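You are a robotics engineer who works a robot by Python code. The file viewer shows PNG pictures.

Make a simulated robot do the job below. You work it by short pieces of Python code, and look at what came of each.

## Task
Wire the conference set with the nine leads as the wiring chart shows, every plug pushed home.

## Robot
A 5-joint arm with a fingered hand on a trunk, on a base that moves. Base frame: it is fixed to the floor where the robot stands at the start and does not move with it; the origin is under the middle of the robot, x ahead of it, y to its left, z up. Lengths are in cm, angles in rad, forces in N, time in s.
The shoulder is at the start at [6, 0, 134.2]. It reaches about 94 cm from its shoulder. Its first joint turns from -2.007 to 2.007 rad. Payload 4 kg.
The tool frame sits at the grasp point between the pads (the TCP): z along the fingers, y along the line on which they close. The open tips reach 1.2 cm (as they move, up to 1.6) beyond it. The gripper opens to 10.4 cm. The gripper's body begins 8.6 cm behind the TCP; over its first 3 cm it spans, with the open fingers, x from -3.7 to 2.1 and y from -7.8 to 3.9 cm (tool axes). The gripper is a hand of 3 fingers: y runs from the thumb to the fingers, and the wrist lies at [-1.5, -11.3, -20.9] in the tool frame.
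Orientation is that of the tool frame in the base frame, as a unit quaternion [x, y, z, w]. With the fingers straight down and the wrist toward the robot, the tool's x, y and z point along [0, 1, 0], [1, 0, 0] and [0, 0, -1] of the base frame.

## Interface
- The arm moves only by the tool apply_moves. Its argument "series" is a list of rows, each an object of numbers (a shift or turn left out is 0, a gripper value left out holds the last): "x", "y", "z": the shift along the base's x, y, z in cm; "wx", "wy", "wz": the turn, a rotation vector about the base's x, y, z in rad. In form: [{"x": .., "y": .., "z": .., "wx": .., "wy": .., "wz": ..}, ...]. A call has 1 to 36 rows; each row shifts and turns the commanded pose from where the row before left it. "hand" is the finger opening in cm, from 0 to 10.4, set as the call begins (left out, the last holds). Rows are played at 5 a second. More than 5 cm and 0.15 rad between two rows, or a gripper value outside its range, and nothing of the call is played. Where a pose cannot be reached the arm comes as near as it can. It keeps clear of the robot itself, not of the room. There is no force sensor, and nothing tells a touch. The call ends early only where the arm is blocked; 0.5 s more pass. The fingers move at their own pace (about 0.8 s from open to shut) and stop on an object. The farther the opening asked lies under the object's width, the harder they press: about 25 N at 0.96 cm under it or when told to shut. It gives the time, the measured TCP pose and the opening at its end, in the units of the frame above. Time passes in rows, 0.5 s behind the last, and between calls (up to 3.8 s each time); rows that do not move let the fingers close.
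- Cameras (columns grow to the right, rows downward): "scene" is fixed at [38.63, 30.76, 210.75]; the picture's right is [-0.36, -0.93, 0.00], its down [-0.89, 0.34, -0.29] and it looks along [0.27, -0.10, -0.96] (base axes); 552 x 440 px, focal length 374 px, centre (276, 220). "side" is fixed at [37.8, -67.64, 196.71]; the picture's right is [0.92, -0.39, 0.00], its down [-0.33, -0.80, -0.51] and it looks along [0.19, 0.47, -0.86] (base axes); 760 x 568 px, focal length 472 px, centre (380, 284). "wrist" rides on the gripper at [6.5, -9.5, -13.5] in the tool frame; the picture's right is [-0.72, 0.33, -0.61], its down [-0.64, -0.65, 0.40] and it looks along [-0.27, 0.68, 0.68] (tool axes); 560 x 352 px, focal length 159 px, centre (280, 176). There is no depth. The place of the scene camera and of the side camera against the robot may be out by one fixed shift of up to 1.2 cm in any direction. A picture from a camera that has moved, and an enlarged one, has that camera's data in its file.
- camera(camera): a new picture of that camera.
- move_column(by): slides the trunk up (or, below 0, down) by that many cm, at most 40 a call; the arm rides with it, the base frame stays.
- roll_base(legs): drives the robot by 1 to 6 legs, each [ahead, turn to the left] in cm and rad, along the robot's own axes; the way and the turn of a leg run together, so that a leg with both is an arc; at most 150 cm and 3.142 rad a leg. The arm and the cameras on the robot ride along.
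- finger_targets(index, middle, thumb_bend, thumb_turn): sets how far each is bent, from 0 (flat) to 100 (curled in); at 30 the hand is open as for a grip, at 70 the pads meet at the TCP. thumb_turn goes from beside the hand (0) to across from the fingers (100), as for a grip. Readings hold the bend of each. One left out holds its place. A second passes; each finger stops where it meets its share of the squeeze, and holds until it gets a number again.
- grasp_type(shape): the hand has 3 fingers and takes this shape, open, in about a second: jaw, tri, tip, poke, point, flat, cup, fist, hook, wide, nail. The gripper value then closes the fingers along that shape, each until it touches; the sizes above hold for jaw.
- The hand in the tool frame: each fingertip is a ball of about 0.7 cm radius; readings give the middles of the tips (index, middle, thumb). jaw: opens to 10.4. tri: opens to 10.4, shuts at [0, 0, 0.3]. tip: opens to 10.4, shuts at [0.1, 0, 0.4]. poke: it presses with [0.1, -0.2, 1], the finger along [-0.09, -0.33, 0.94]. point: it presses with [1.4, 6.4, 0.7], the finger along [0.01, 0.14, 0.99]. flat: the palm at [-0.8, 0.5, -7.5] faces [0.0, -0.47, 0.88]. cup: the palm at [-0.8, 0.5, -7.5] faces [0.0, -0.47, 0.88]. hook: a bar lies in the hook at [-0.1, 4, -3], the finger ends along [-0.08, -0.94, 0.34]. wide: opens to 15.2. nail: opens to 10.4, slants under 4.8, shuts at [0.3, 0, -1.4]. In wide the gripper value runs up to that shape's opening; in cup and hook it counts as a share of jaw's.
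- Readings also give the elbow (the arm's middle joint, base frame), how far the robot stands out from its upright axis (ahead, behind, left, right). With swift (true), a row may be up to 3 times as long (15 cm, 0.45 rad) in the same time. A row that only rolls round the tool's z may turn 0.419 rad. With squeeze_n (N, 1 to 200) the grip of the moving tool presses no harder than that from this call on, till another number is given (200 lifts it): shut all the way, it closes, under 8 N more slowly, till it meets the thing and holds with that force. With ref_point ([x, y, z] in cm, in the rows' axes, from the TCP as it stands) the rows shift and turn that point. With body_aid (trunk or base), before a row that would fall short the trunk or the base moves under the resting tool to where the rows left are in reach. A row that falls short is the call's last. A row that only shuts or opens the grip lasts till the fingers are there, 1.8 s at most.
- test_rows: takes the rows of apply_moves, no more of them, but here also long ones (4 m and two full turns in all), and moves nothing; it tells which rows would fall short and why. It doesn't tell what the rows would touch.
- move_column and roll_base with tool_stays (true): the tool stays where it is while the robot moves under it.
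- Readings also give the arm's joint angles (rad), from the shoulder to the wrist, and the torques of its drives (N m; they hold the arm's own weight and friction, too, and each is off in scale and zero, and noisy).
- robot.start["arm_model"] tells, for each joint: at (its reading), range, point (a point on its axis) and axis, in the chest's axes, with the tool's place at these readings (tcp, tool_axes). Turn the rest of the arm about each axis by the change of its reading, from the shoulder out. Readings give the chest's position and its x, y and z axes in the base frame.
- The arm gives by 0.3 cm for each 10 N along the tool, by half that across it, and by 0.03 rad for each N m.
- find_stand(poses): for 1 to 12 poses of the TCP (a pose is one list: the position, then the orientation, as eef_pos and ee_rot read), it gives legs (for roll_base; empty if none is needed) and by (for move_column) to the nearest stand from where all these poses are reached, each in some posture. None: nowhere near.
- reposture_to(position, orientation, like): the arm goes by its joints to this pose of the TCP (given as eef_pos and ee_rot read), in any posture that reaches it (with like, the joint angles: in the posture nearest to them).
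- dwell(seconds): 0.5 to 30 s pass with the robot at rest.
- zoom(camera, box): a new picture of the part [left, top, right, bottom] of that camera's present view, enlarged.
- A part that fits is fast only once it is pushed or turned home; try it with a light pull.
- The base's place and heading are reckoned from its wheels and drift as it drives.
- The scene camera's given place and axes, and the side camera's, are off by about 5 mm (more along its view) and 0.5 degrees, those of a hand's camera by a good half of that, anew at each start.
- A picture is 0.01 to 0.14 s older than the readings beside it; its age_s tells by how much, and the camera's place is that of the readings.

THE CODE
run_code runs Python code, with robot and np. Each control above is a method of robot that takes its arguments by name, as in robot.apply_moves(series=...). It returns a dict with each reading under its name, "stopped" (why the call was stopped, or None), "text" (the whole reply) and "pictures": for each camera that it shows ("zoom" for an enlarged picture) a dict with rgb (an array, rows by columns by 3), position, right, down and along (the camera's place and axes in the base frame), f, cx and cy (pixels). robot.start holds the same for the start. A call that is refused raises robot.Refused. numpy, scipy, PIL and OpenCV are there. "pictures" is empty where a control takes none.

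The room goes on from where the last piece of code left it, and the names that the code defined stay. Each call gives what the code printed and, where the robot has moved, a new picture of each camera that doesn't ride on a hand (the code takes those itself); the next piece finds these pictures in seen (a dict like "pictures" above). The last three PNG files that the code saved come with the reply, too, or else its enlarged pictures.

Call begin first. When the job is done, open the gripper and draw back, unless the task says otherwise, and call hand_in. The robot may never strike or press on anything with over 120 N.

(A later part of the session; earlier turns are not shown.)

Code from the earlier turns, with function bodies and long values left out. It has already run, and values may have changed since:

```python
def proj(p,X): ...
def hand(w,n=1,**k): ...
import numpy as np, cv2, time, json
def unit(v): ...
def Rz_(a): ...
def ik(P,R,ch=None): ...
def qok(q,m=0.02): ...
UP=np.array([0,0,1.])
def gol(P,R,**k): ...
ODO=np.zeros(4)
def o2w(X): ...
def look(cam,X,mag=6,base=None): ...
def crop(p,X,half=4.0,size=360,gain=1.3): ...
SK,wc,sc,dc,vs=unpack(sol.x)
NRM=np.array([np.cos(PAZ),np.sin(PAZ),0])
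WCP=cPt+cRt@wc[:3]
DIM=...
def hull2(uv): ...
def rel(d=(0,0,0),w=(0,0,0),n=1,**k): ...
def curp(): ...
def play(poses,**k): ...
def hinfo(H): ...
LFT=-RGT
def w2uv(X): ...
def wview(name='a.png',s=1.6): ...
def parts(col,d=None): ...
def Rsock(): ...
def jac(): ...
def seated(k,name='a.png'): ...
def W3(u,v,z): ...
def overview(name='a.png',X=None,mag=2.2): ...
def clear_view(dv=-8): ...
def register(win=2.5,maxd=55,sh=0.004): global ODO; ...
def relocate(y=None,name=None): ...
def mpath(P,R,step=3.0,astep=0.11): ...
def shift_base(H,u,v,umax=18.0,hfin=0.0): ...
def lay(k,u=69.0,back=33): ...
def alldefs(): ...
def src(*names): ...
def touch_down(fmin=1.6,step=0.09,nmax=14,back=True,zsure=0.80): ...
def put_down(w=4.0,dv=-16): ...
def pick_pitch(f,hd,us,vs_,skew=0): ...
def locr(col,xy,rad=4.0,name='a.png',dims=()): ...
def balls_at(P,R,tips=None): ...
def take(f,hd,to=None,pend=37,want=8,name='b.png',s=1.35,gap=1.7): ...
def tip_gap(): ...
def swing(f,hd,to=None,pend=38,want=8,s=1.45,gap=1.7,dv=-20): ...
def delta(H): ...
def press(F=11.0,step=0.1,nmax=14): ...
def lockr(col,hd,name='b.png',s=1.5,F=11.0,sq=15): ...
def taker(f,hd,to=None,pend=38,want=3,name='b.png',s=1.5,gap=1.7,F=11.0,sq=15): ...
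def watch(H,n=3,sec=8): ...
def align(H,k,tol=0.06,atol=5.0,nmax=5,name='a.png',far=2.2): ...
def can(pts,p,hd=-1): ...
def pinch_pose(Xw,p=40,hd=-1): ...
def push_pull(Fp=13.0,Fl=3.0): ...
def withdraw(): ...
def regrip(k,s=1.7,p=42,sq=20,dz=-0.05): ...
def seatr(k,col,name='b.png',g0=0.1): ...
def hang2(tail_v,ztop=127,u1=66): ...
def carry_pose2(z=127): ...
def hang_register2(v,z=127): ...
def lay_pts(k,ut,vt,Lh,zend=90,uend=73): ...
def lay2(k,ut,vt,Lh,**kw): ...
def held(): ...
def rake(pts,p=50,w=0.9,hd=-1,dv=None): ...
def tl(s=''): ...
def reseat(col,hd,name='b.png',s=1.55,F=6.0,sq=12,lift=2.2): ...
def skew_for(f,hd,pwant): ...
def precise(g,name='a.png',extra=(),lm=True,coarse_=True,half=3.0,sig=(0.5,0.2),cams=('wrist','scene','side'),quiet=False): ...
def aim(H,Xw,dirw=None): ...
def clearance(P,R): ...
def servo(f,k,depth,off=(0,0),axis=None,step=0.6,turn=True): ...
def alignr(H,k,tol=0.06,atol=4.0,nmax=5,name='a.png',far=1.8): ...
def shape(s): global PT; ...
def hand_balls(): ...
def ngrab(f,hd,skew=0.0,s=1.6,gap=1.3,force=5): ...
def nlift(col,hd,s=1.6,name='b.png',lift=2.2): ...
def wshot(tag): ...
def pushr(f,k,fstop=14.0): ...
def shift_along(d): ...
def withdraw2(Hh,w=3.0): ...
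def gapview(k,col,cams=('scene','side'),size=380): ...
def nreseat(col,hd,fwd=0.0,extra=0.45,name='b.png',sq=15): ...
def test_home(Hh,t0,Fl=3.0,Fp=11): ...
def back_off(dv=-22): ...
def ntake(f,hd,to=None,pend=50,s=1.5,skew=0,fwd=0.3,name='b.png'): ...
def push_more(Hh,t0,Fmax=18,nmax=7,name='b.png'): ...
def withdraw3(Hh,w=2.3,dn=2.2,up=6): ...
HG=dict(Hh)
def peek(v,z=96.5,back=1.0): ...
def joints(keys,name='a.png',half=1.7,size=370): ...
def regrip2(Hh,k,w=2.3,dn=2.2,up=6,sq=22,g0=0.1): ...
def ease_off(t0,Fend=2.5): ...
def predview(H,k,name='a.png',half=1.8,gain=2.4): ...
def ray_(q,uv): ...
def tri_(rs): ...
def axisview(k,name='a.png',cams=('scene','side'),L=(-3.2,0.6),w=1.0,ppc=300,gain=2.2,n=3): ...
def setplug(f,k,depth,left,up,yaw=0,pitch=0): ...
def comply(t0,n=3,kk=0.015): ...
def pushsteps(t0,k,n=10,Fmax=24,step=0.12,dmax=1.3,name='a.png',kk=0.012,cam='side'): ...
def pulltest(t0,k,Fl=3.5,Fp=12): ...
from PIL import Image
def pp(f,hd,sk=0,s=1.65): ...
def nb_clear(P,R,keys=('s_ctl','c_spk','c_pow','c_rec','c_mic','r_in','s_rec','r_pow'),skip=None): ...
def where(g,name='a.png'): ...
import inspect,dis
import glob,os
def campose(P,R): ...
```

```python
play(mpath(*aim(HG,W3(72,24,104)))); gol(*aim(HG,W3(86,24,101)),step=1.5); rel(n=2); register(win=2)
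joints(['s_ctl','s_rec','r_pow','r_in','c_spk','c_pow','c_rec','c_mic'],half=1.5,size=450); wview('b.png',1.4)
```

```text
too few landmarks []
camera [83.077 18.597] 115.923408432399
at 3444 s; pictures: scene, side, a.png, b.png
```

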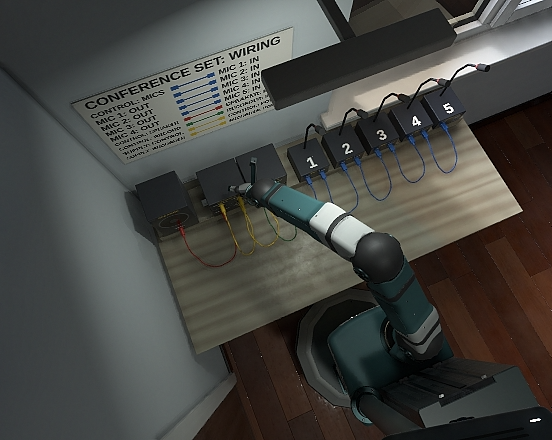

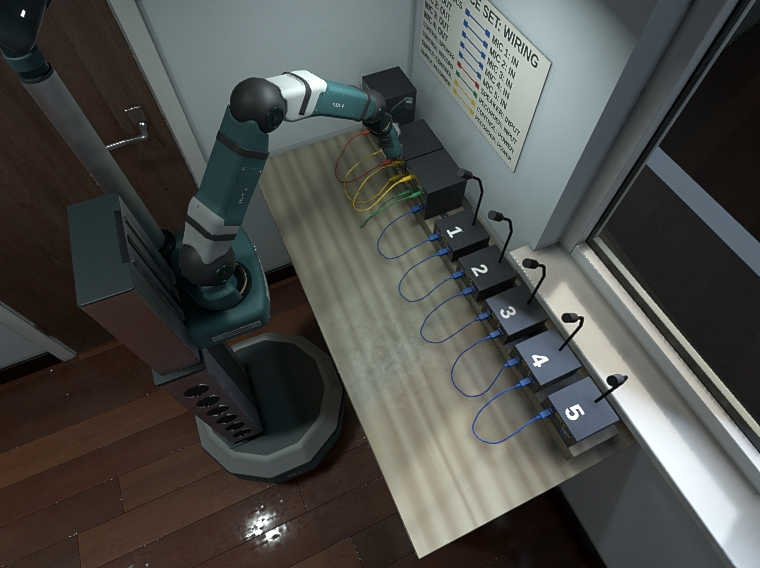

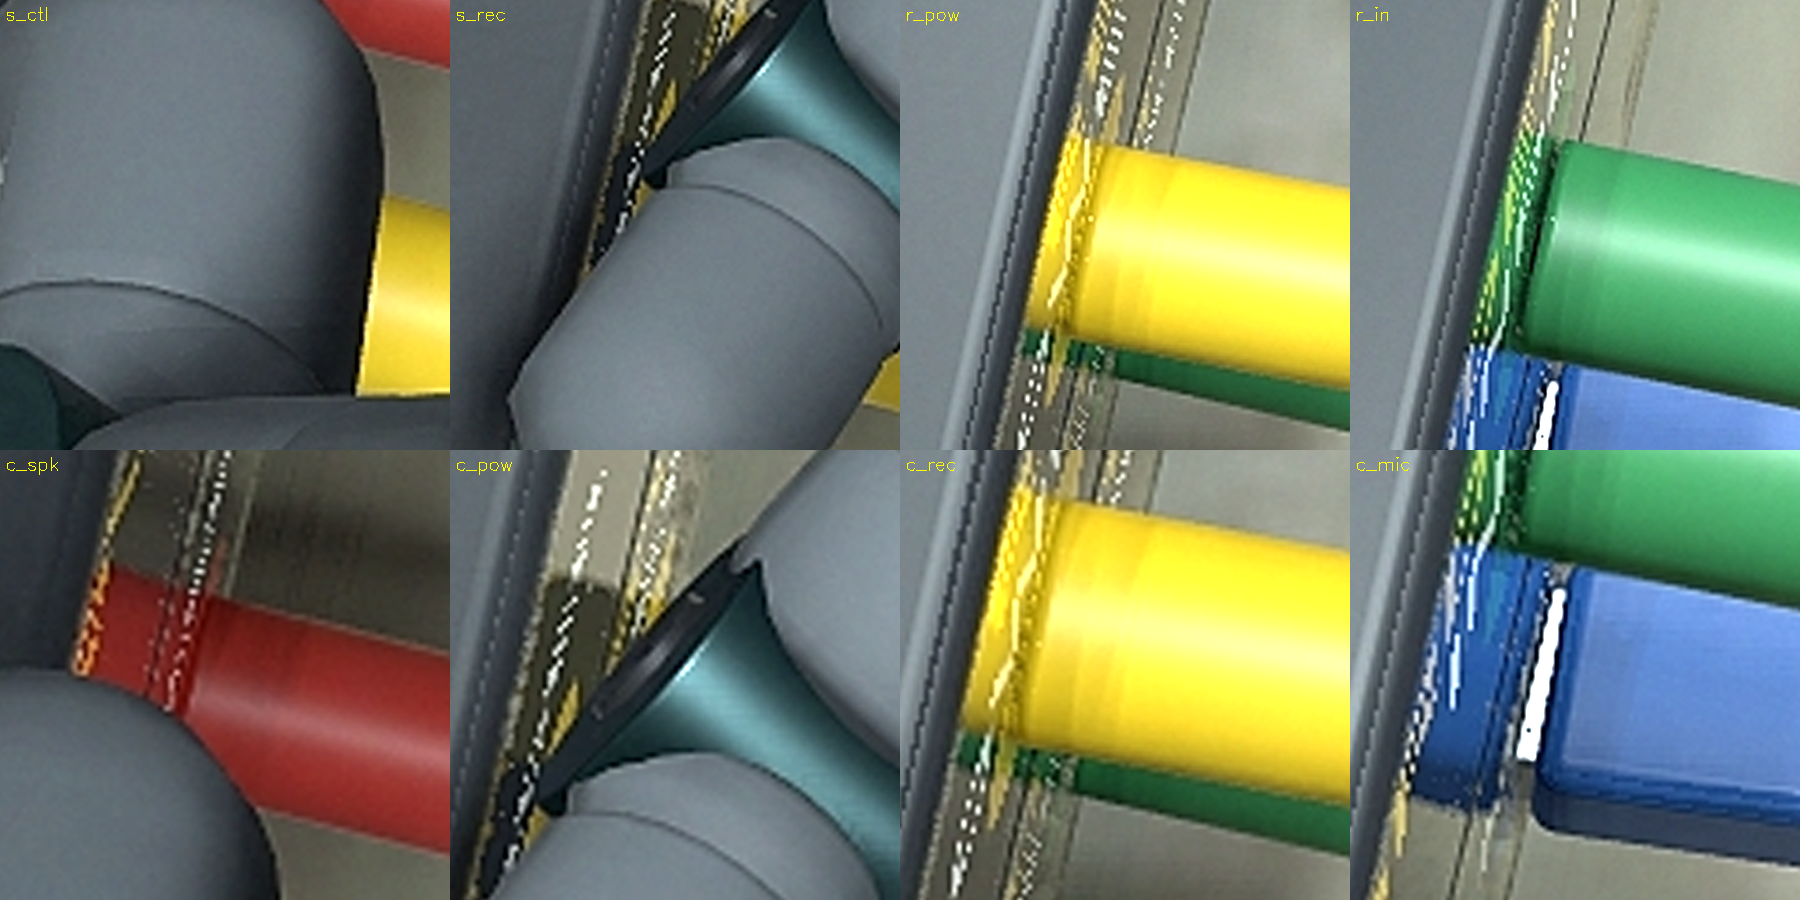

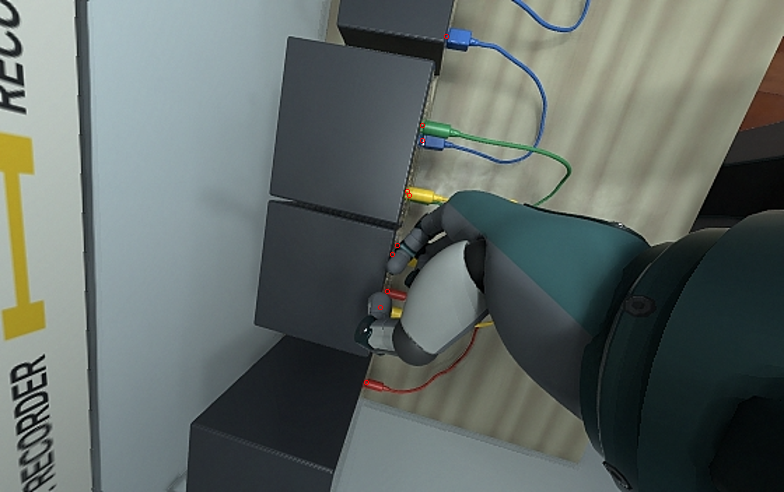

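```python
P,R=aim(HG,W3(86,32,101.5)); print(clearance(P,R)); gol(P,R,step=1.5); rel(n=2)
joints(['s_ctl','s_rec','r_pow','r_in','spk_in','c_pow','c_rec','c_mic'],half=1.5,size=450)
```

```text
{'u': np.float64(85.3), 'v': np.float64(34.4), 'z': np.float64(97.3)}
camera [83.222 25.563] 116.13598022904132
at 3447 s; pictures: scene, side, a.png
```

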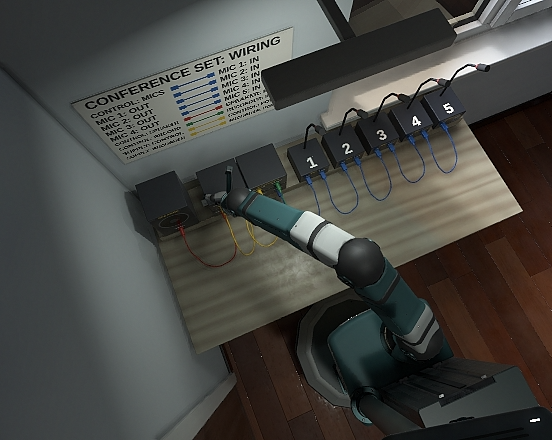

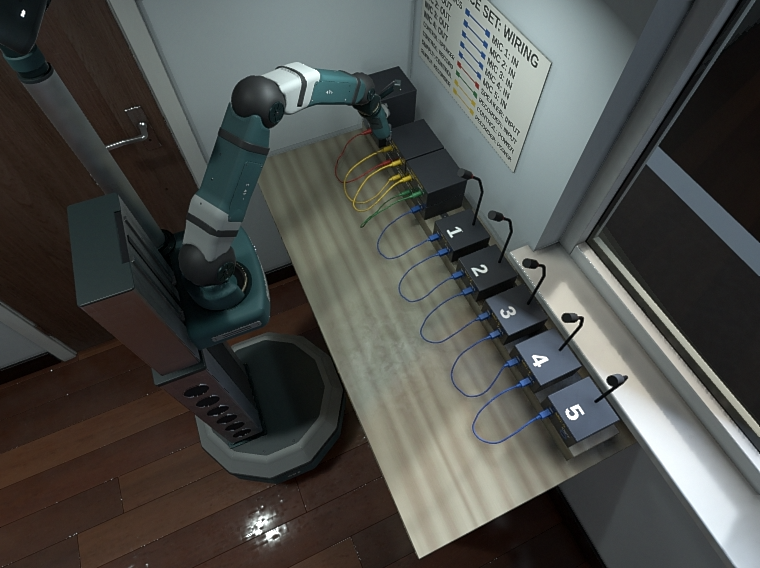

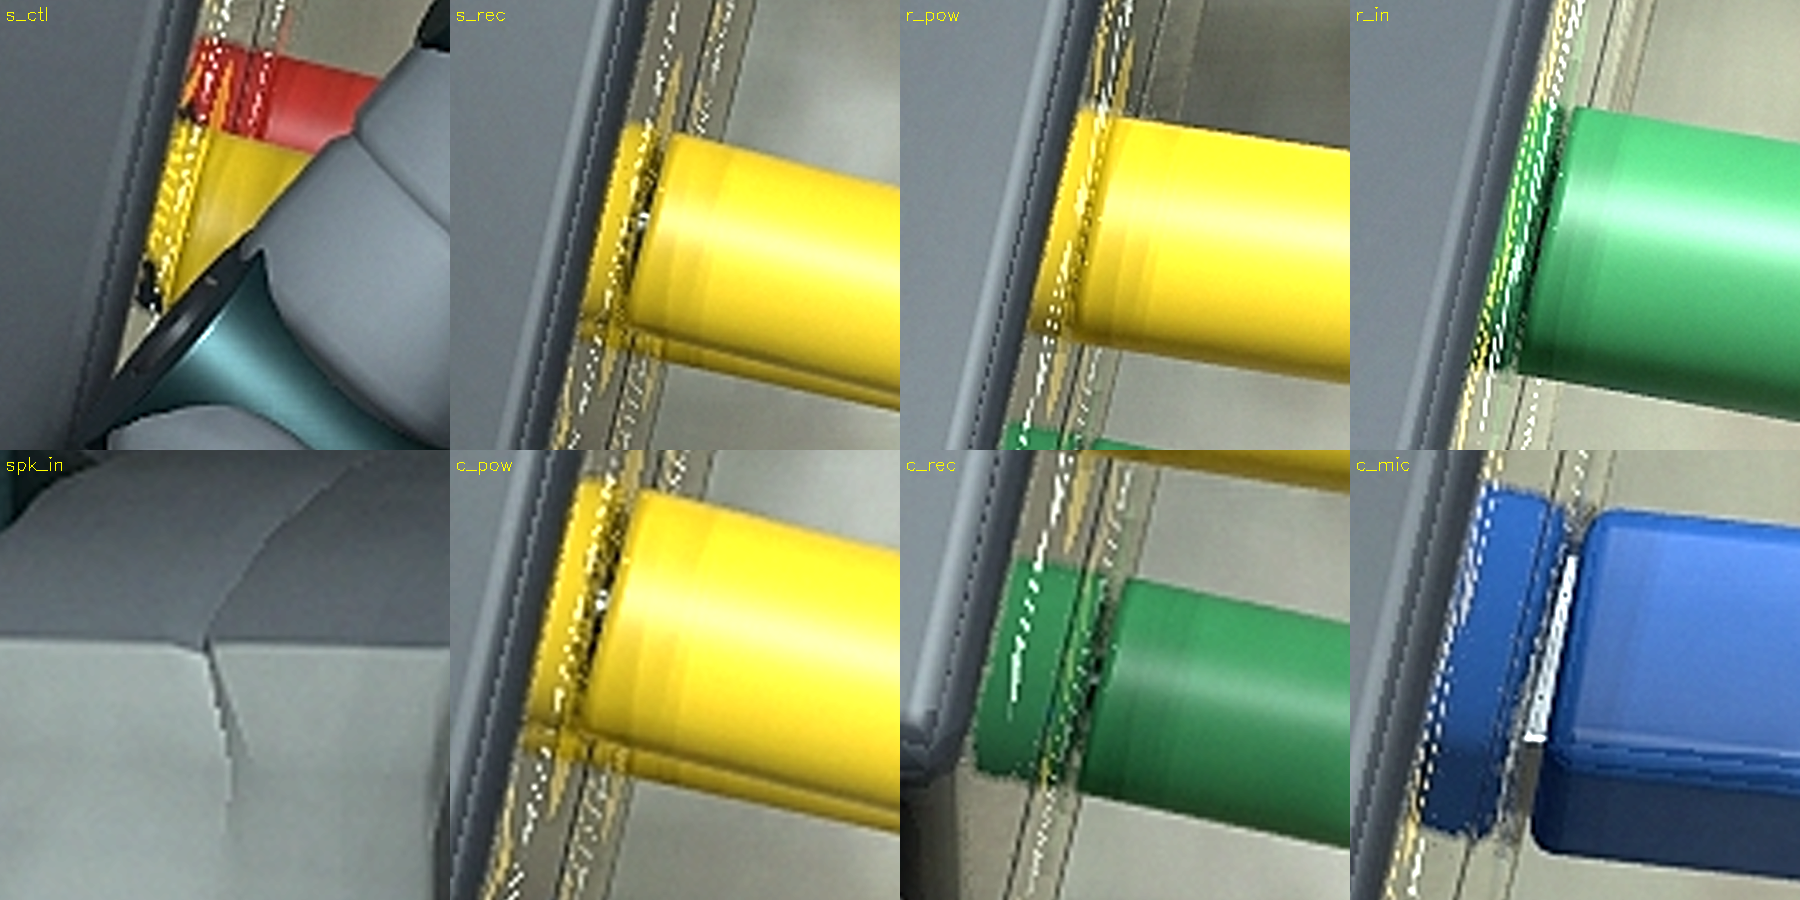

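```python
gol(*aim(HG,W3(85.5,19,101)),step=1.5); rel(n=2)
joints(['c_mic','m1i','m1o','m2i','c_pow','c_spk','s_ctl','spk_in'],half=1.5,size=450,name='b.png')
gol(*aim(HG,W3(72,20,104)),step=2.5); clear_view(32)
BL=['c_mic','m1i','m1o','m2i','m2o','m3i','m3o','m4i','m4o','m5i']
for kk_ in BL: f_=seated(kk_,name=None)
```

```text
m2i not in view
camera [82.678 14.084] 116.14058326346041
b X [84.397 12.855 85.373] az/pitch/roll deg [ 2.9  4.3 -6.9] sd [0.02  0.019 0.033 0.022 0.017 0.013] rms [-1.    0.78  0.5 ] n [0, 15, 15]
c_mic: tip depth 1.23 left -0.014 up 0.072 | yaw 0.9 pitch 4.3 roll -6.9 | body gap 0.06
b X [84.811  1.18  85.405] az/pitch/roll deg [ 2.1 -0.1  0.3] sd [0.02  0.014 0.032 0.025 0.016 0.007] rms [-1.    0.36  0.92] n [0, 14, 13]
m1i: tip depth 1.25 left -0.001 up 0.003 | yaw 0.2 pitch -0.1 roll 0.3 | body gap 0.05
b X [84.976 -4.395 85.391] az/pitch/roll deg [ 2.   0.4 -0.5] sd [0.02  0.014 0.032 0.027 0.016 0.007] rms [-1.    0.52  0.94] n [0, 15, 13]
m1o: tip depth 1.23 left 0.028 up 0.001 | yaw 0.1 pitch 0.4 roll -0.5 | body gap 0.07
b X [ 85.28  -12.798  85.395] az/pitch/roll deg [ 1.8  0.1 -1.5] sd [0.02  0.014 0.033 0.029 0.016 0.007] rms [-1.    0.87  0.95] n [0, 15, 13]
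m2i: tip depth 1.24 left 0.013 up -0.001 | yaw -0.1 pitch 0.1 roll -1.5 | body gap 0.06
b X [ 85.467 -18.416  85.425] az/pitch/roll deg [ 1.5  0.4 -2.4] sd [0.017 0.014 0.032 0.027 0.016 0.007] rms [3.79 0.83 0.42] n [2, 15, 14]
m2o: tip depth 1.24 left -0.008 up 0.037 | yaw -0.5 pitch 0.4 roll -2.4 | body gap 0.06
b X [ 85.761 -26.776  85.46 ] az/pitch/roll deg [ 2.4 -0.1  0.3] sd [0.018 0.013 0.029 0.03  0.015 0.006] rms [0.08 0.42 0.65] n [2, 14, 15]
m3i: tip depth 1.25 left 0.047 up 0.060 | yaw 0.5 pitch -0.1 roll 0.3 | body gap 0.05
b X [ 85.939 -32.407  85.426] az/pitch/roll deg [ 2.7  0.5 -1. ] sd [0.019 0.014 0.031 0.031 0.015 0.007] rms [-1.    0.63  0.59] n [0, 14, 16]
m3o: tip depth 1.23 left 0.027 up 0.040 | yaw 0.8 pitch 0.5 roll -1.0 | body gap 0.07
b X [ 86.241 -40.81   85.384] az/pitch/roll deg [ 0.5 -0.7 -0.5] sd [0.02  0.011 0.03  0.019 0.015 0.006] rms [0.78 0.31] n [14, 16]
m4i: tip depth 1.25 left -0.034 up -0.030 | yaw -1.5 pitch -0.7 roll -0.5 | body gap 0.05
b X [ 86.431 -46.402  85.391] az/pitch/roll deg [ 1.5 -0.1 -4.5] sd [0.02  0.012 0.031 0.02  0.016 0.006] rms [0.68 0.45] n [14, 15]
m4o: tip depth 1.25 left -0.002 up -0.010 | yaw -0.4 pitch -0.1 roll -4.5 | body gap 0.05
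b X [ 86.74  -54.814  85.388] az/pitch/roll deg [ 2.1 -0.5 -4.9] sd [0.02  0.012 0.031 0.016 0.017 0.006] rms [0.78 0.29] n [13, 16]
m5i: tip depth 1.27 left -0.007 up -0.022 | yaw 0.2 pitch -0.5 roll -4.9 | body gap 0.03
at 3456 s; pictures: scene, side, b.png
```

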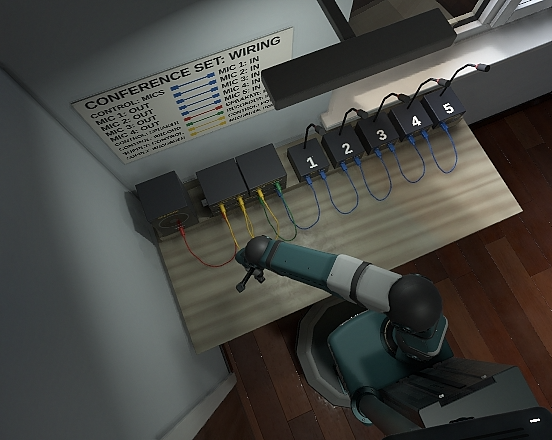

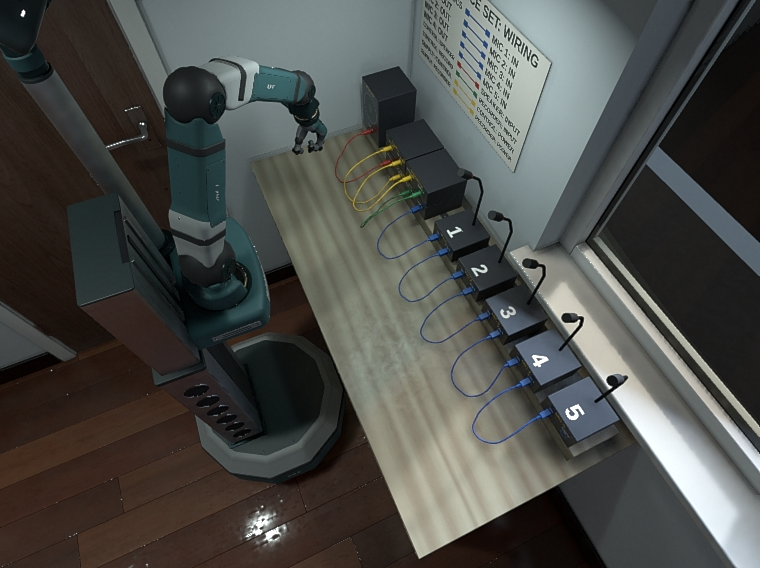

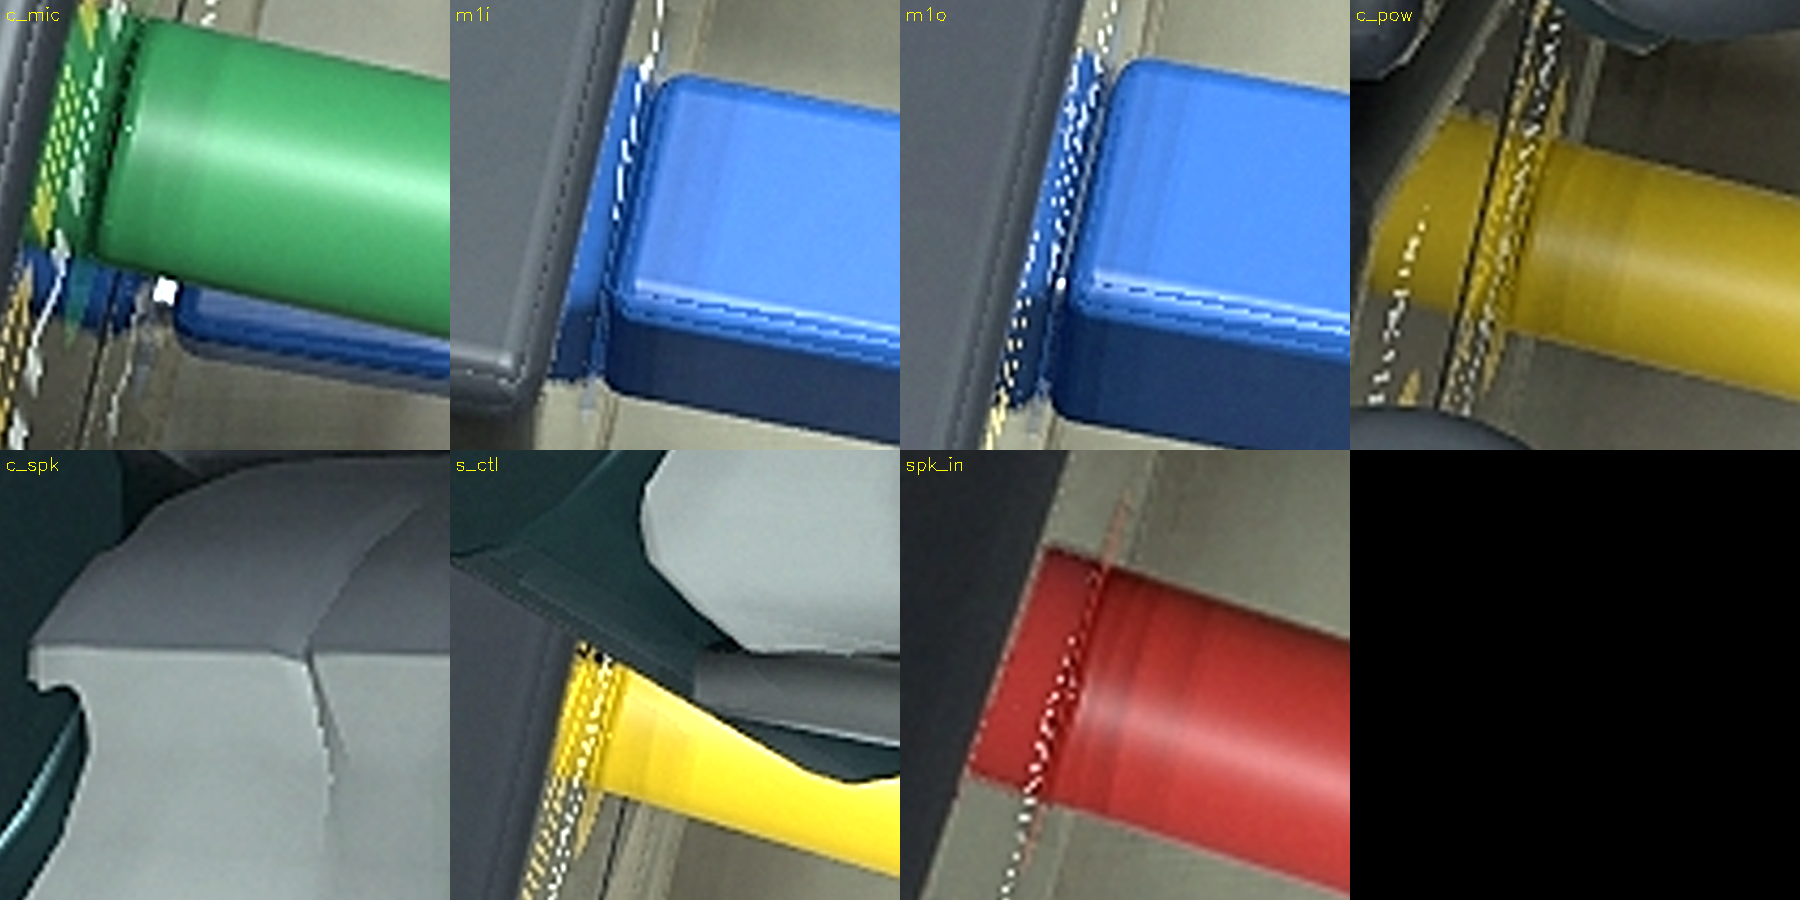

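```python
k='s_rec'; shape('nail'); hand(2.3,squeeze_n=200); rel(n=1); tl()
Rh=np.array([0.0]); HY=dict(HG); HY['col']='y'; HY['d']=DIM['y']
t=np.array([0.33,-0.23,-1.42]); a=unit(np.array([np.sin(np.radians(54)),0,np.cos(np.radians(54))])); n_=np.array([-a[2],0,a[0]])
HY['R']=np.c_[a,np.cross(np.cross(a,[0,1,0]),a),np.cross(a,[0,1,0])]; HY['X']=t+a*2.1+n_*0.15; hinfo(HY); print(np.linalg.det(HY['R']))
P,R=aim(HY,SK[k]-NRM*0.07); aa=R@HY['R'][:,0]; z=R[:,2]; n=unit(z-aa*(z@aa)); N=Rz_(-ODO[3])@NRM; print('n',n)
for nm,Pp in (('high',P-n*2.4-N*1.5+UP*6),('side',P-n*2.4-N*0.3),('at',P),('sprung',P+N*0.6)): print(nm,nb_clear(Pp,R,skip=k),qok(ik(Pp,R)))
REF={c:look(c,SK[k]-NRM*1.2,6) for c in ('scene','side')}
```

```text
index [ 0.21  1.82 -1.3 ] thumb [ 0.23 -1.82 -1.47] gap 3.64 [72.0, 93.0, 50.0, 100.0]
in hand: X [ 1.941 -0.23  -0.064] p 54.0 skew 0.0 roll 0.0
1.0000000000000002
n [-0.015  0.84  -0.543]
high {'s_ctl': 9.8, 'c_spk': 14.1, 'c_pow': 10.2, 'c_rec': 8.7, 'c_mic': 11.0, 'r_in': 6.5, 'r_pow': 2.7, 'panel': 3.5} True
side {'s_ctl': 6.8, 'c_spk': 10.3, 'c_pow': 4.8, 'c_rec': 2.6, 'c_mic': 6.7, 'r_in': 3.8, 'r_pow': 0.0, 'panel': 1.8} True
at {'s_ctl': 4.4, 'c_spk': 7.9, 'c_pow': 2.6, 'c_rec': 2.1, 'c_mic': 7.6, 'r_in': 5.6, 'r_pow': 0.6, 'panel': 1.5} True
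sprung {'s_ctl': 4.4, 'c_spk': 7.9, 'c_pow': 2.6, 'c_rec': 2.1, 'c_mic': 7.5, 'r_in': 5.4, 'r_pow': 0.1, 'panel': 0.9} True
at 3457 s; pictures: scene, side, 6221_zoom.png, 6222_zoom.png
```

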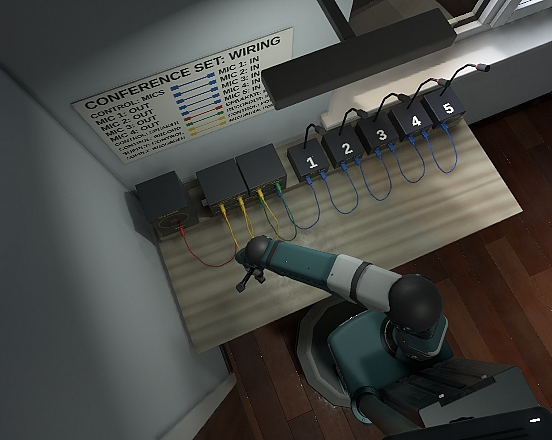

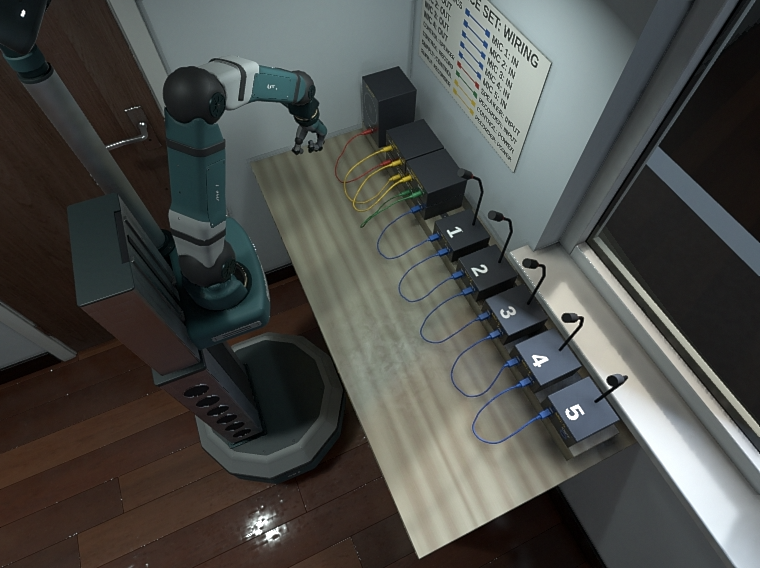

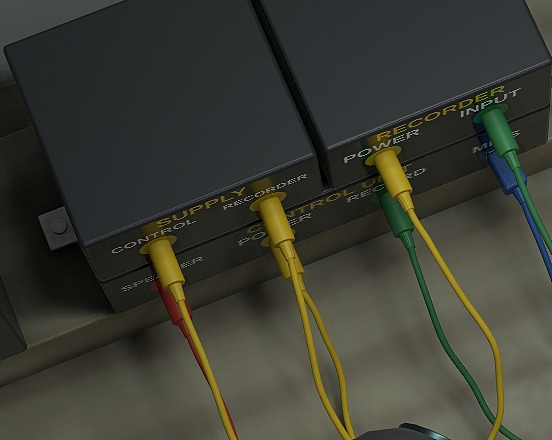

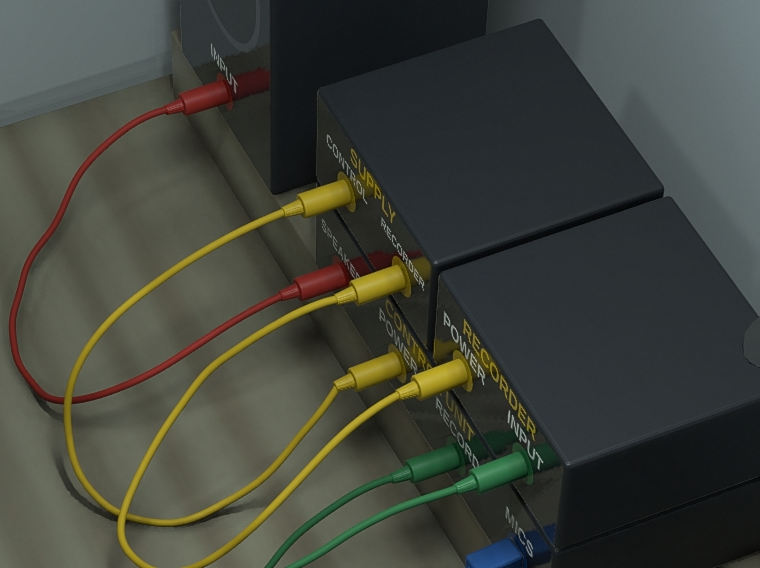

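```python
def mkH(p,hd,s=2.1,col='y',dl=0.15):
    t=np.array([0.33,-0.23,-1.42]); p=np.radians(p); a=np.array([hd*np.sin(p),0,np.cos(p)]); n_=np.array([-hd*np.cos(p),0,np.sin(p)])
    y=np.array([0,1.0,0])*hd; return dict(X=t+a*s+n_*dl,R=np.c_[a,y,np.cross(a,y)],col=col,d=DIM[col])
for hd in (-1,1):
    for p in (45,55,65,75):
        Ht=mkH(p,hd)
        try: P,R=aim(Ht,SK[k]-NRM*0.07)
        except Exception as e: print(hd,p,e); continue
        aa=R@Ht['R'][:,0]; z=R[:,2]; n=unit(z-aa*(z@aa)); c1=nb_clear(P,R,skip=k); c2=nb_clear(P+N*0.6,R,skip=k); c3=nb_clear(P-n*2.4,R,skip=k)
        print(hd,p,qok(ik(P,R)),'n',n.round(2),{a_:(c1[a_],c2[a_],c3[a_]) for a_ in ('s_ctl','r_pow','c_pow','panel')},campose(P,R))
```

```text
-1 45 True n [ 0.01 -0.44 -0.9 ] {'s_ctl': (-0.5, -0.8, -0.1), 'r_pow': (3.0, 3.0, 5.1), 'c_pow': (4.5, 4.5, 6.8), 'panel': (1.1, 0.5, 1.1)} [70.2 18.  99.6]
-1 55 True n [ 0.01 -0.46 -0.89] {'s_ctl': (-0.8, -0.9, -0.0), 'r_pow': (3.1, 3.1, 5.2), 'c_pow': (4.4, 4.4, 6.8), 'panel': (0.8, 0.2, 0.8)} [ 71.1  19.1 101.6]
-1 65 True n [ 0.01 -0.49 -0.87] {'s_ctl': (-1.1, -1.0, -0.1), 'r_pow': (3.3, 3.3, 5.4), 'c_pow': (4.3, 4.3, 6.7), 'panel': (0.5, -0.1, 0.5)} [ 72.4  20.4 103.5]
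-1 75 True n [ 0.01 -0.53 -0.85] {'s_ctl': (-1.2, -1.1, -0.4), 'r_pow': (3.4, 3.4, 5.6), 'c_pow': (4.2, 4.2, 6.5), 'panel': (0.3, -0.3, 0.3)} [ 74.   21.8 105. ]
1 45 True n [-0.02  0.91 -0.41] {'s_ctl': (4.7, 4.7, 7.1), 'r_pow': (2.0, 1.5, 1.0), 'c_pow': (1.9, 1.9, 3.9), 'panel': (1.4, 0.8, 1.4)} [ 78.3  16.1 105. ]
1 55 True n [-0.01  0.83 -0.56] {'s_ctl': (4.4, 4.4, 6.8), 'r_pow': (0.5, -0.1, -0.3), 'c_pow': (2.6, 2.6, 4.9), 'panel': (1.5, 0.9, 1.5)} [ 80.5  17.9 106.4]
1 65 True n [-0.01  0.75 -0.66] {'s_ctl': (4.0, 4.0, 6.4), 'r_pow': (-0.8, -1.3, -1.2), 'c_pow': (3.3, 3.3, 5.6), 'panel': (1.5, 0.9, 1.5)} [ 82.8  19.7 107.2]
1 75 True n [-0.01  0.69 -0.73] {'s_ctl': (3.7, 3.7, 6.1), 'r_pow': (-1.4, -1.4, -1.4), 'c_pow': (3.7, 3.7, 5.9), 'panel': (1.4, 0.8, 1.4)} [ 85.1  21.4 107.4]
at 3457 s; pictures: none, as the robot has not moved
```

```python
ims=[]
for kk_ in ('c_mic','m1i','m1o','m2i'):
    col=[]
    for c in ('side','scene'):
        acc=0
        for _ in range(3):
            q=crop(look(c,SK[kk_]-NRM*1.2,6),SK[kk_]-NRM*1.2,2.3,460,1.8); acc=acc+q['rgb'].astype(np.float32)
        im=(acc/3).astype(np.uint8); ov=im.copy()
        for pt in parts('b',DIM['b'])[:2]:
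            Hh_=hull2(proj(q,SK[kk_]-NRM*0.03+pt@Rsock().T))-0.5; cv2.polylines(ov,[np.round(Hh_*16).astype(np.int32)],True,(255,0,255),1,cv2.LINE_AA,4)
        im=cv2.addWeighted(im,0.5,ov,0.5,0); cv2.putText(im,kk_,(5,20),0,0.6,(255,255,0),1); col.append(im)
    ims.append(np.vstack(col))
Image.fromarray(np.hstack(ims)).save('a.png'); print(DIM['b'])
```

```text
{'L': 2.52, 'W': 1.45, 'H': 1.22, 'nl': 1.3, 'nw': 1.16, 'nh': 0.8, 'r0': 0.41, 'r1': 0.26, 'rl': 1.0, 'cl': 0.15, 'cw': 0.07}
at 3457 s; pictures: a.png
```

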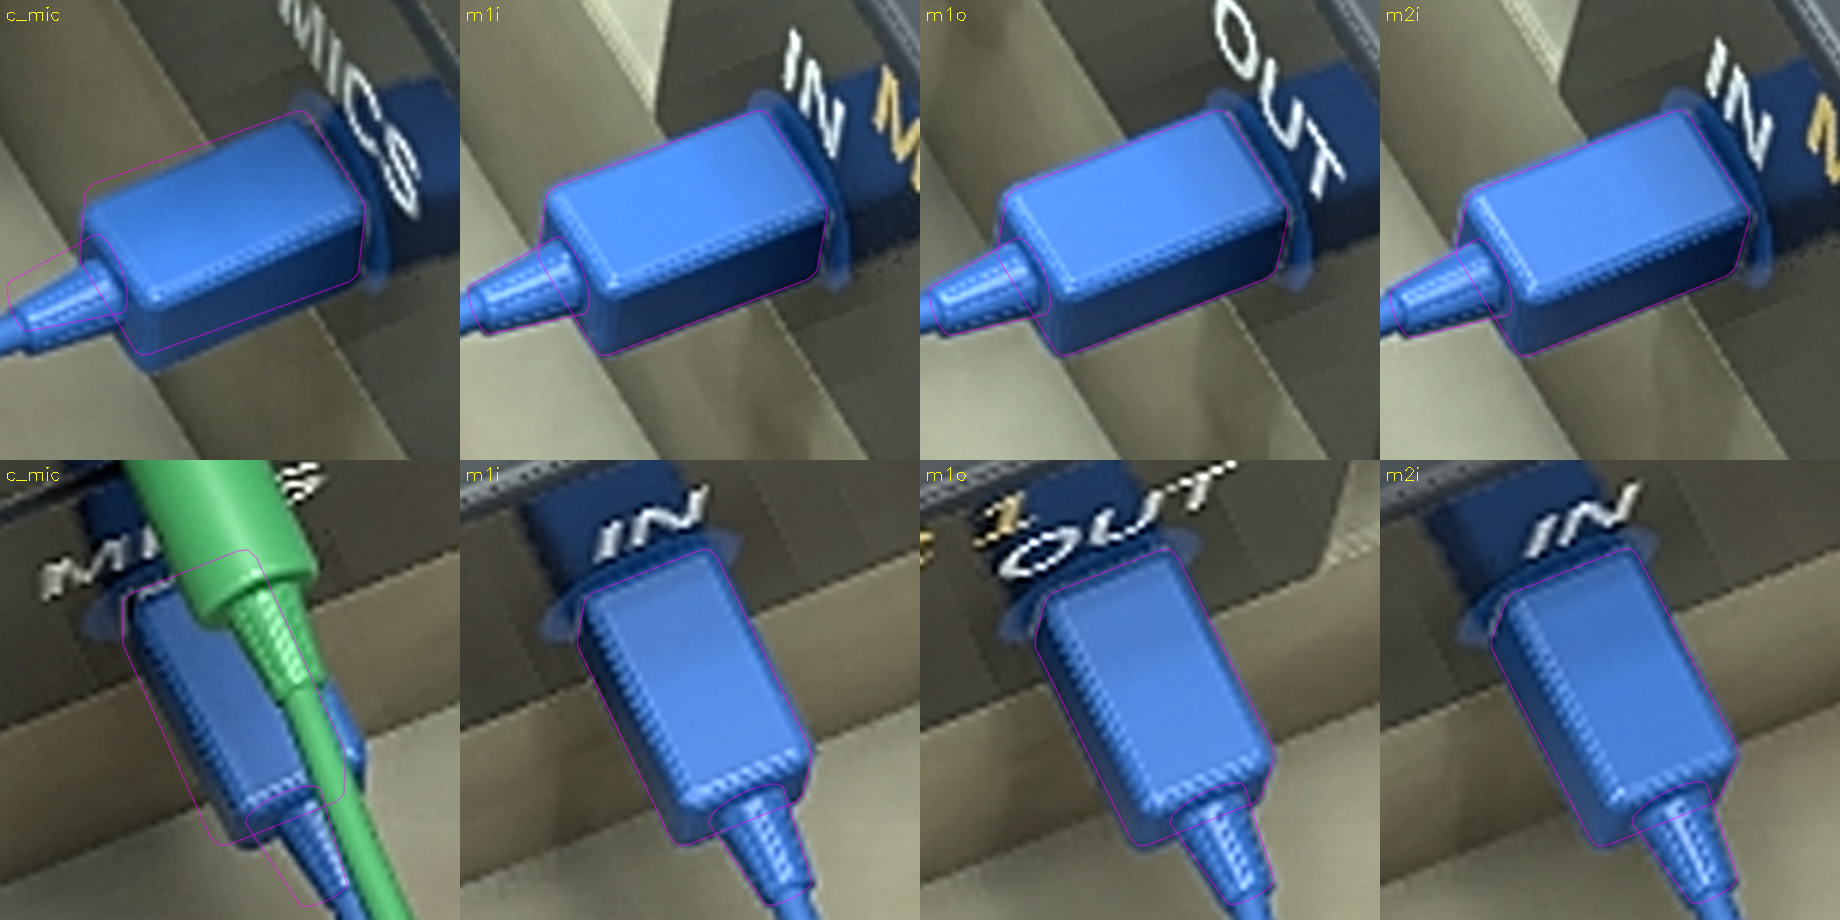

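```python
relocate(12); k='s_rec'; Ht=mkH(43,1,s=2.1); hand(2.3,squeeze_n=200)
P,R=aim(Ht,SK[k]-NRM*0.07); aa=R@Ht['R'][:,0]; z=R[:,2]; n=unit(z-aa*(z@aa)); N=Rz_(-ODO[3])@NRM; print(n)
for nm,Pp in (('high',P-n*2.0-N*1.0+UP*8),('mid',P-n*2.0-N*0.5+UP*4),('mid2',P-n*2.0-N*0.3+UP*2),('side',P-n*2.0),('at',P)): print(nm,nb_clear(Pp,R),qok(ik(Pp,R)))
play(mpath(P-n*2.2-N*6+UP*11,R)); gol(P-n*2.2-N*1.0+UP*8,R,step=1.5); rel(n=1); register(win=2)
overview('a.png',X=SK[k]-NRM*4+UP*3,mag=5); wview('b.png',1.5)
```

```text
1 0.98 [ 0.2 -0.3]; 2 0.99 [ 0.2 -0.3]; 3 0.94 [ 0.2 -0.3]; coarse 0.0
register 12/12 shift [-0.01  0.08 -0.05] rot [0.    0.001 0.001]
(array([19.337, -3.036]), np.float64(-0.027139486800557222)) [25.335 -3.198]
[-0.015  0.928 -0.373]
high {'s_ctl': 9.7, 'c_spk': 14.0, 'c_pow': 10.5, 'c_rec': 9.3, 'c_mic': 12.1, 'r_in': 7.6, 's_rec': 4.9, 'r_pow': 3.3, 'panel': 4.1} True
mid {'s_ctl': 8.3, 'c_spk': 11.2, 'c_pow': 6.9, 'c_rec': 5.3, 'c_mic': 9.2, 'r_in': 5.7, 's_rec': 2.0, 'r_pow': 0.3, 'panel': 1.9} True
mid2 {'s_ctl': 7.6, 'c_spk': 10.1, 'c_pow': 5.0, 'c_rec': 3.4, 'c_mic': 7.9, 'r_in': 5.2, 's_rec': 1.4, 'r_pow': 0.4, 'panel': 1.7} True
side {'s_ctl': 6.8, 'c_spk': 9.2, 'c_pow': 3.4, 'c_rec': 1.5, 'c_mic': 6.7, 'r_in': 5.3, 's_rec': 1.1, 'r_pow': 1.4, 'panel': 1.4} True
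at {'s_ctl': 4.8, 'c_spk': 7.2, 'c_pow': 1.7, 'c_rec': 2.3, 'c_mic': 7.9, 'r_in': 7.1, 's_rec': -0.4, 'r_pow': 2.3, 'panel': 1.4} True
register 4/4 shift [-0.05  0.05 -0.08] rot [ 0.     0.    -0.001]
at 3467 s; pictures: scene, side, a.png, b.png
```

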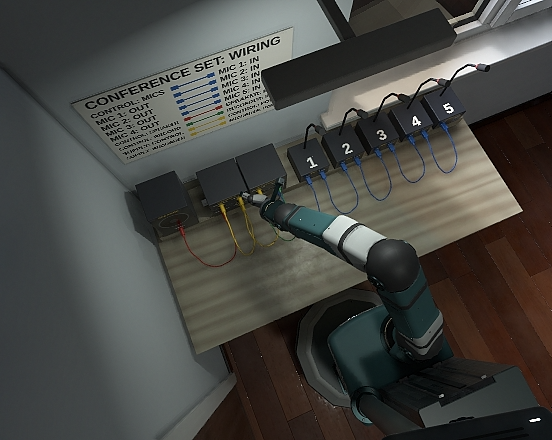

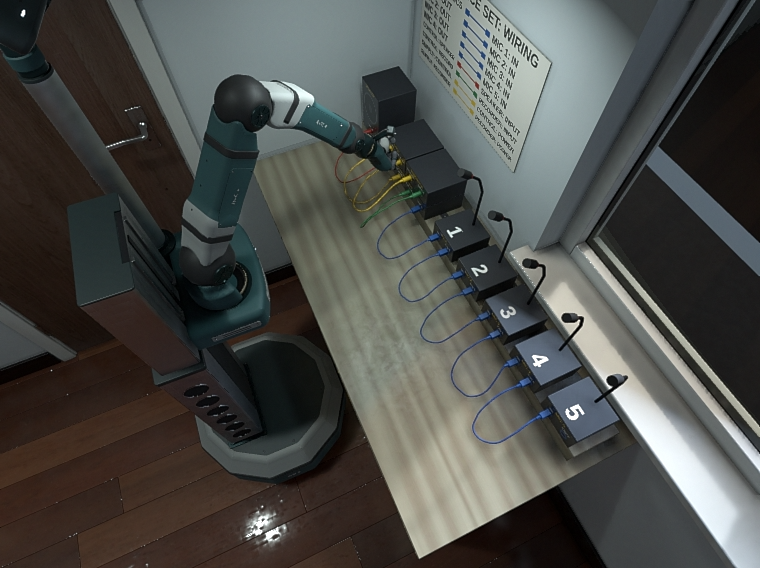

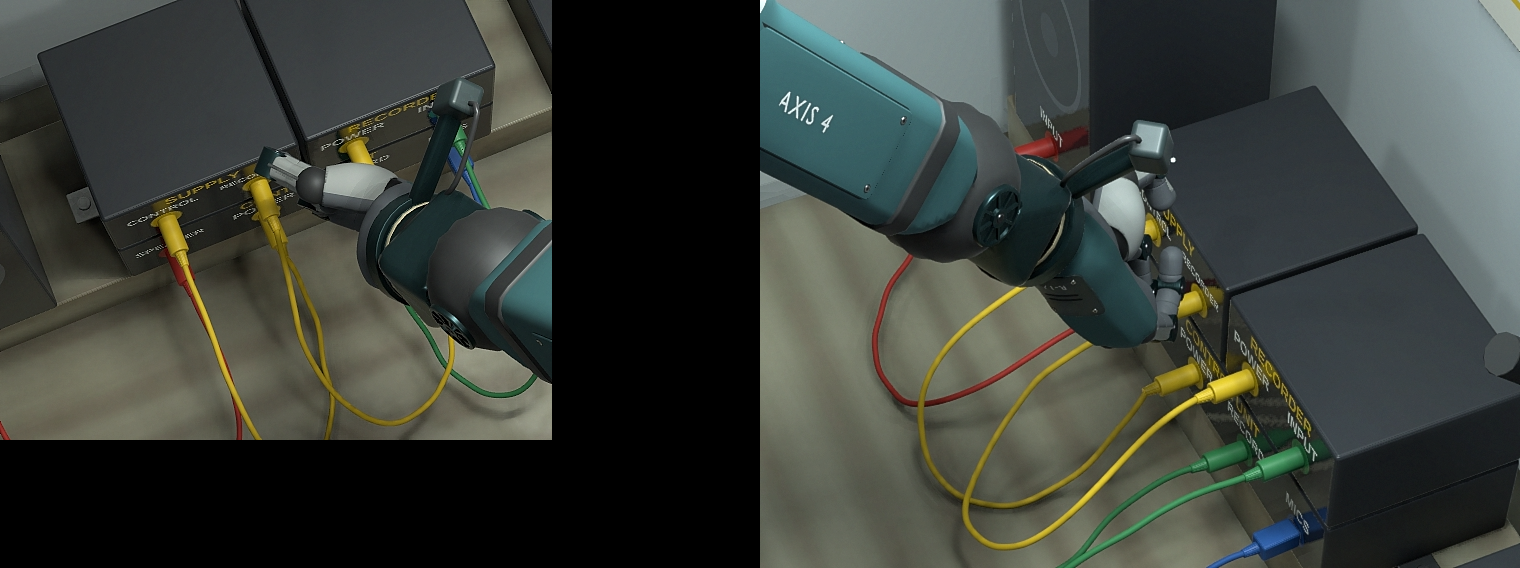

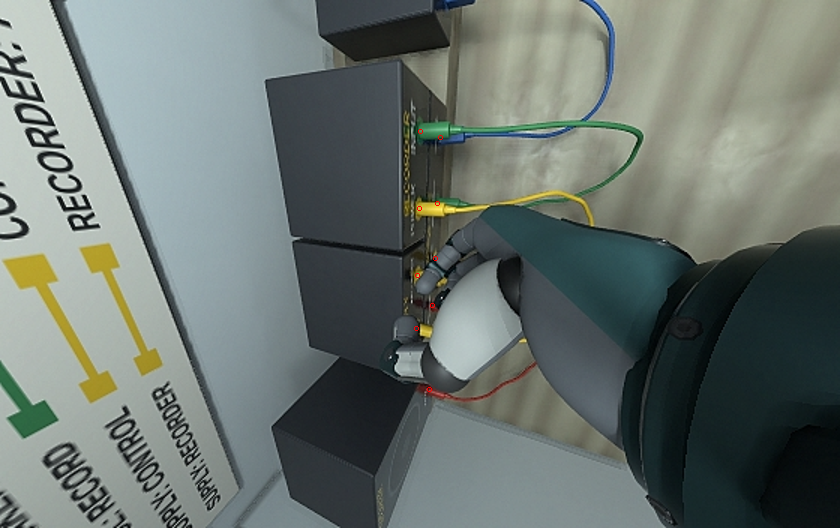

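```python
P,R=curp(); gol(P+UP*3-N*8,R,step=2.0); clear_view(10)
def virt(Ht,k,dv,du=0,off=None):
    P,R=aim(Ht,SK[k]-NRM*0.07+LFT*dv+NRM*du); ok=qok(ik(P,R)); P=P-Rz_(-ODO[3])@(LFT*dv+NRM*du); return P,R,ok
for dv in (0,10,17,24,32):
    for p in (45,55):
        Ht=mkH(p,-1); P,R,ok=virt(Ht,k,dv,-2.5); aa=R@Ht['R'][:,0]; z=R[:,2]; n=unit(z-aa*(z@aa)); c1=nb_clear(P,R,skip=k); c2=nb_clear(P+N*0.6,R,skip=k)
        print(dv,p,ok,'n',n.round(2),{a_:(c1[a_],c2[a_]) for a_ in ('s_ctl','r_pow','c_pow','panel')},campose(P,R))
```

```text
0 45 True n [ 0.01 -0.42 -0.91] {'s_ctl': (-0.6, -0.8), 'r_pow': (2.9, 2.9), 'c_pow': (4.5, 4.5), 'panel': (1.1, 0.5)} [70.2 17.8 99.5]
0 55 True n [ 0.01 -0.44 -0.9 ] {'s_ctl': (-0.8, -0.9), 'r_pow': (3.1, 3.1), 'c_pow': (4.4, 4.4), 'panel': (0.8, 0.2)} [ 71.1  19.  101.6]
10 45 True n [ 0.01 -0.29 -0.96] {'s_ctl': (-0.6, -0.7), 'r_pow': (2.5, 2.5), 'c_pow': (4.8, 4.8), 'panel': (1.1, 0.5)} [70.2 16.8 98.6]
10 55 True n [ 0.01 -0.35 -0.94] {'s_ctl': (-0.8, -0.8), 'r_pow': (2.7, 2.7), 'c_pow': (4.6, 4.6), 'panel': (0.8, 0.2)} [ 71.1  18.  101. ]
17 45 True n [ 0.   -0.19 -0.98] {'s_ctl': (-0.3, -0.3), 'r_pow': (2.3, 2.3), 'c_pow': (5.0, 5.0), 'panel': (1.1, 0.5)} [70.2 16.2 97.9]
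17 55 True n [ 0.01 -0.29 -0.96] {'s_ctl': (-0.6, -0.6), 'r_pow': (2.5, 2.5), 'c_pow': (4.7, 4.7), 'panel': (0.8, 0.2)} [ 71.1  17.4 100.6]
24 45 True n [ 0.   -0.09 -1.  ] {'s_ctl': (0.2, 0.2), 'r_pow': (2.0, 2.0), 'c_pow': (5.2, 5.2), 'panel': (1.1, 0.5)} [70.2 15.5 97. ]
24 55 True n [ 0.   -0.22 -0.98] {'s_ctl': (-0.3, -0.3), 'r_pow': (2.3, 2.3), 'c_pow': (4.9, 4.9), 'panel': (0.8, 0.2)} [ 71.1  16.8 100.1]
32 45 True n [-0.    0.05 -1.  ] {'s_ctl': (1.0, 1.0), 'r_pow': (1.8, 1.8), 'c_pow': (5.2, 5.2), 'panel': (1.1, 0.5)} [70.2 14.9 95.8]
32 55 True n [ 0.   -0.13 -0.99] {'s_ctl': (0.2, 0.2), 'r_pow': (2.1, 2.1), 'c_pow': (5.1, 5.1), 'panel': (0.8, 0.2)} [71.1 16.1 99.4]
at 3474 s; pictures: scene, side
```

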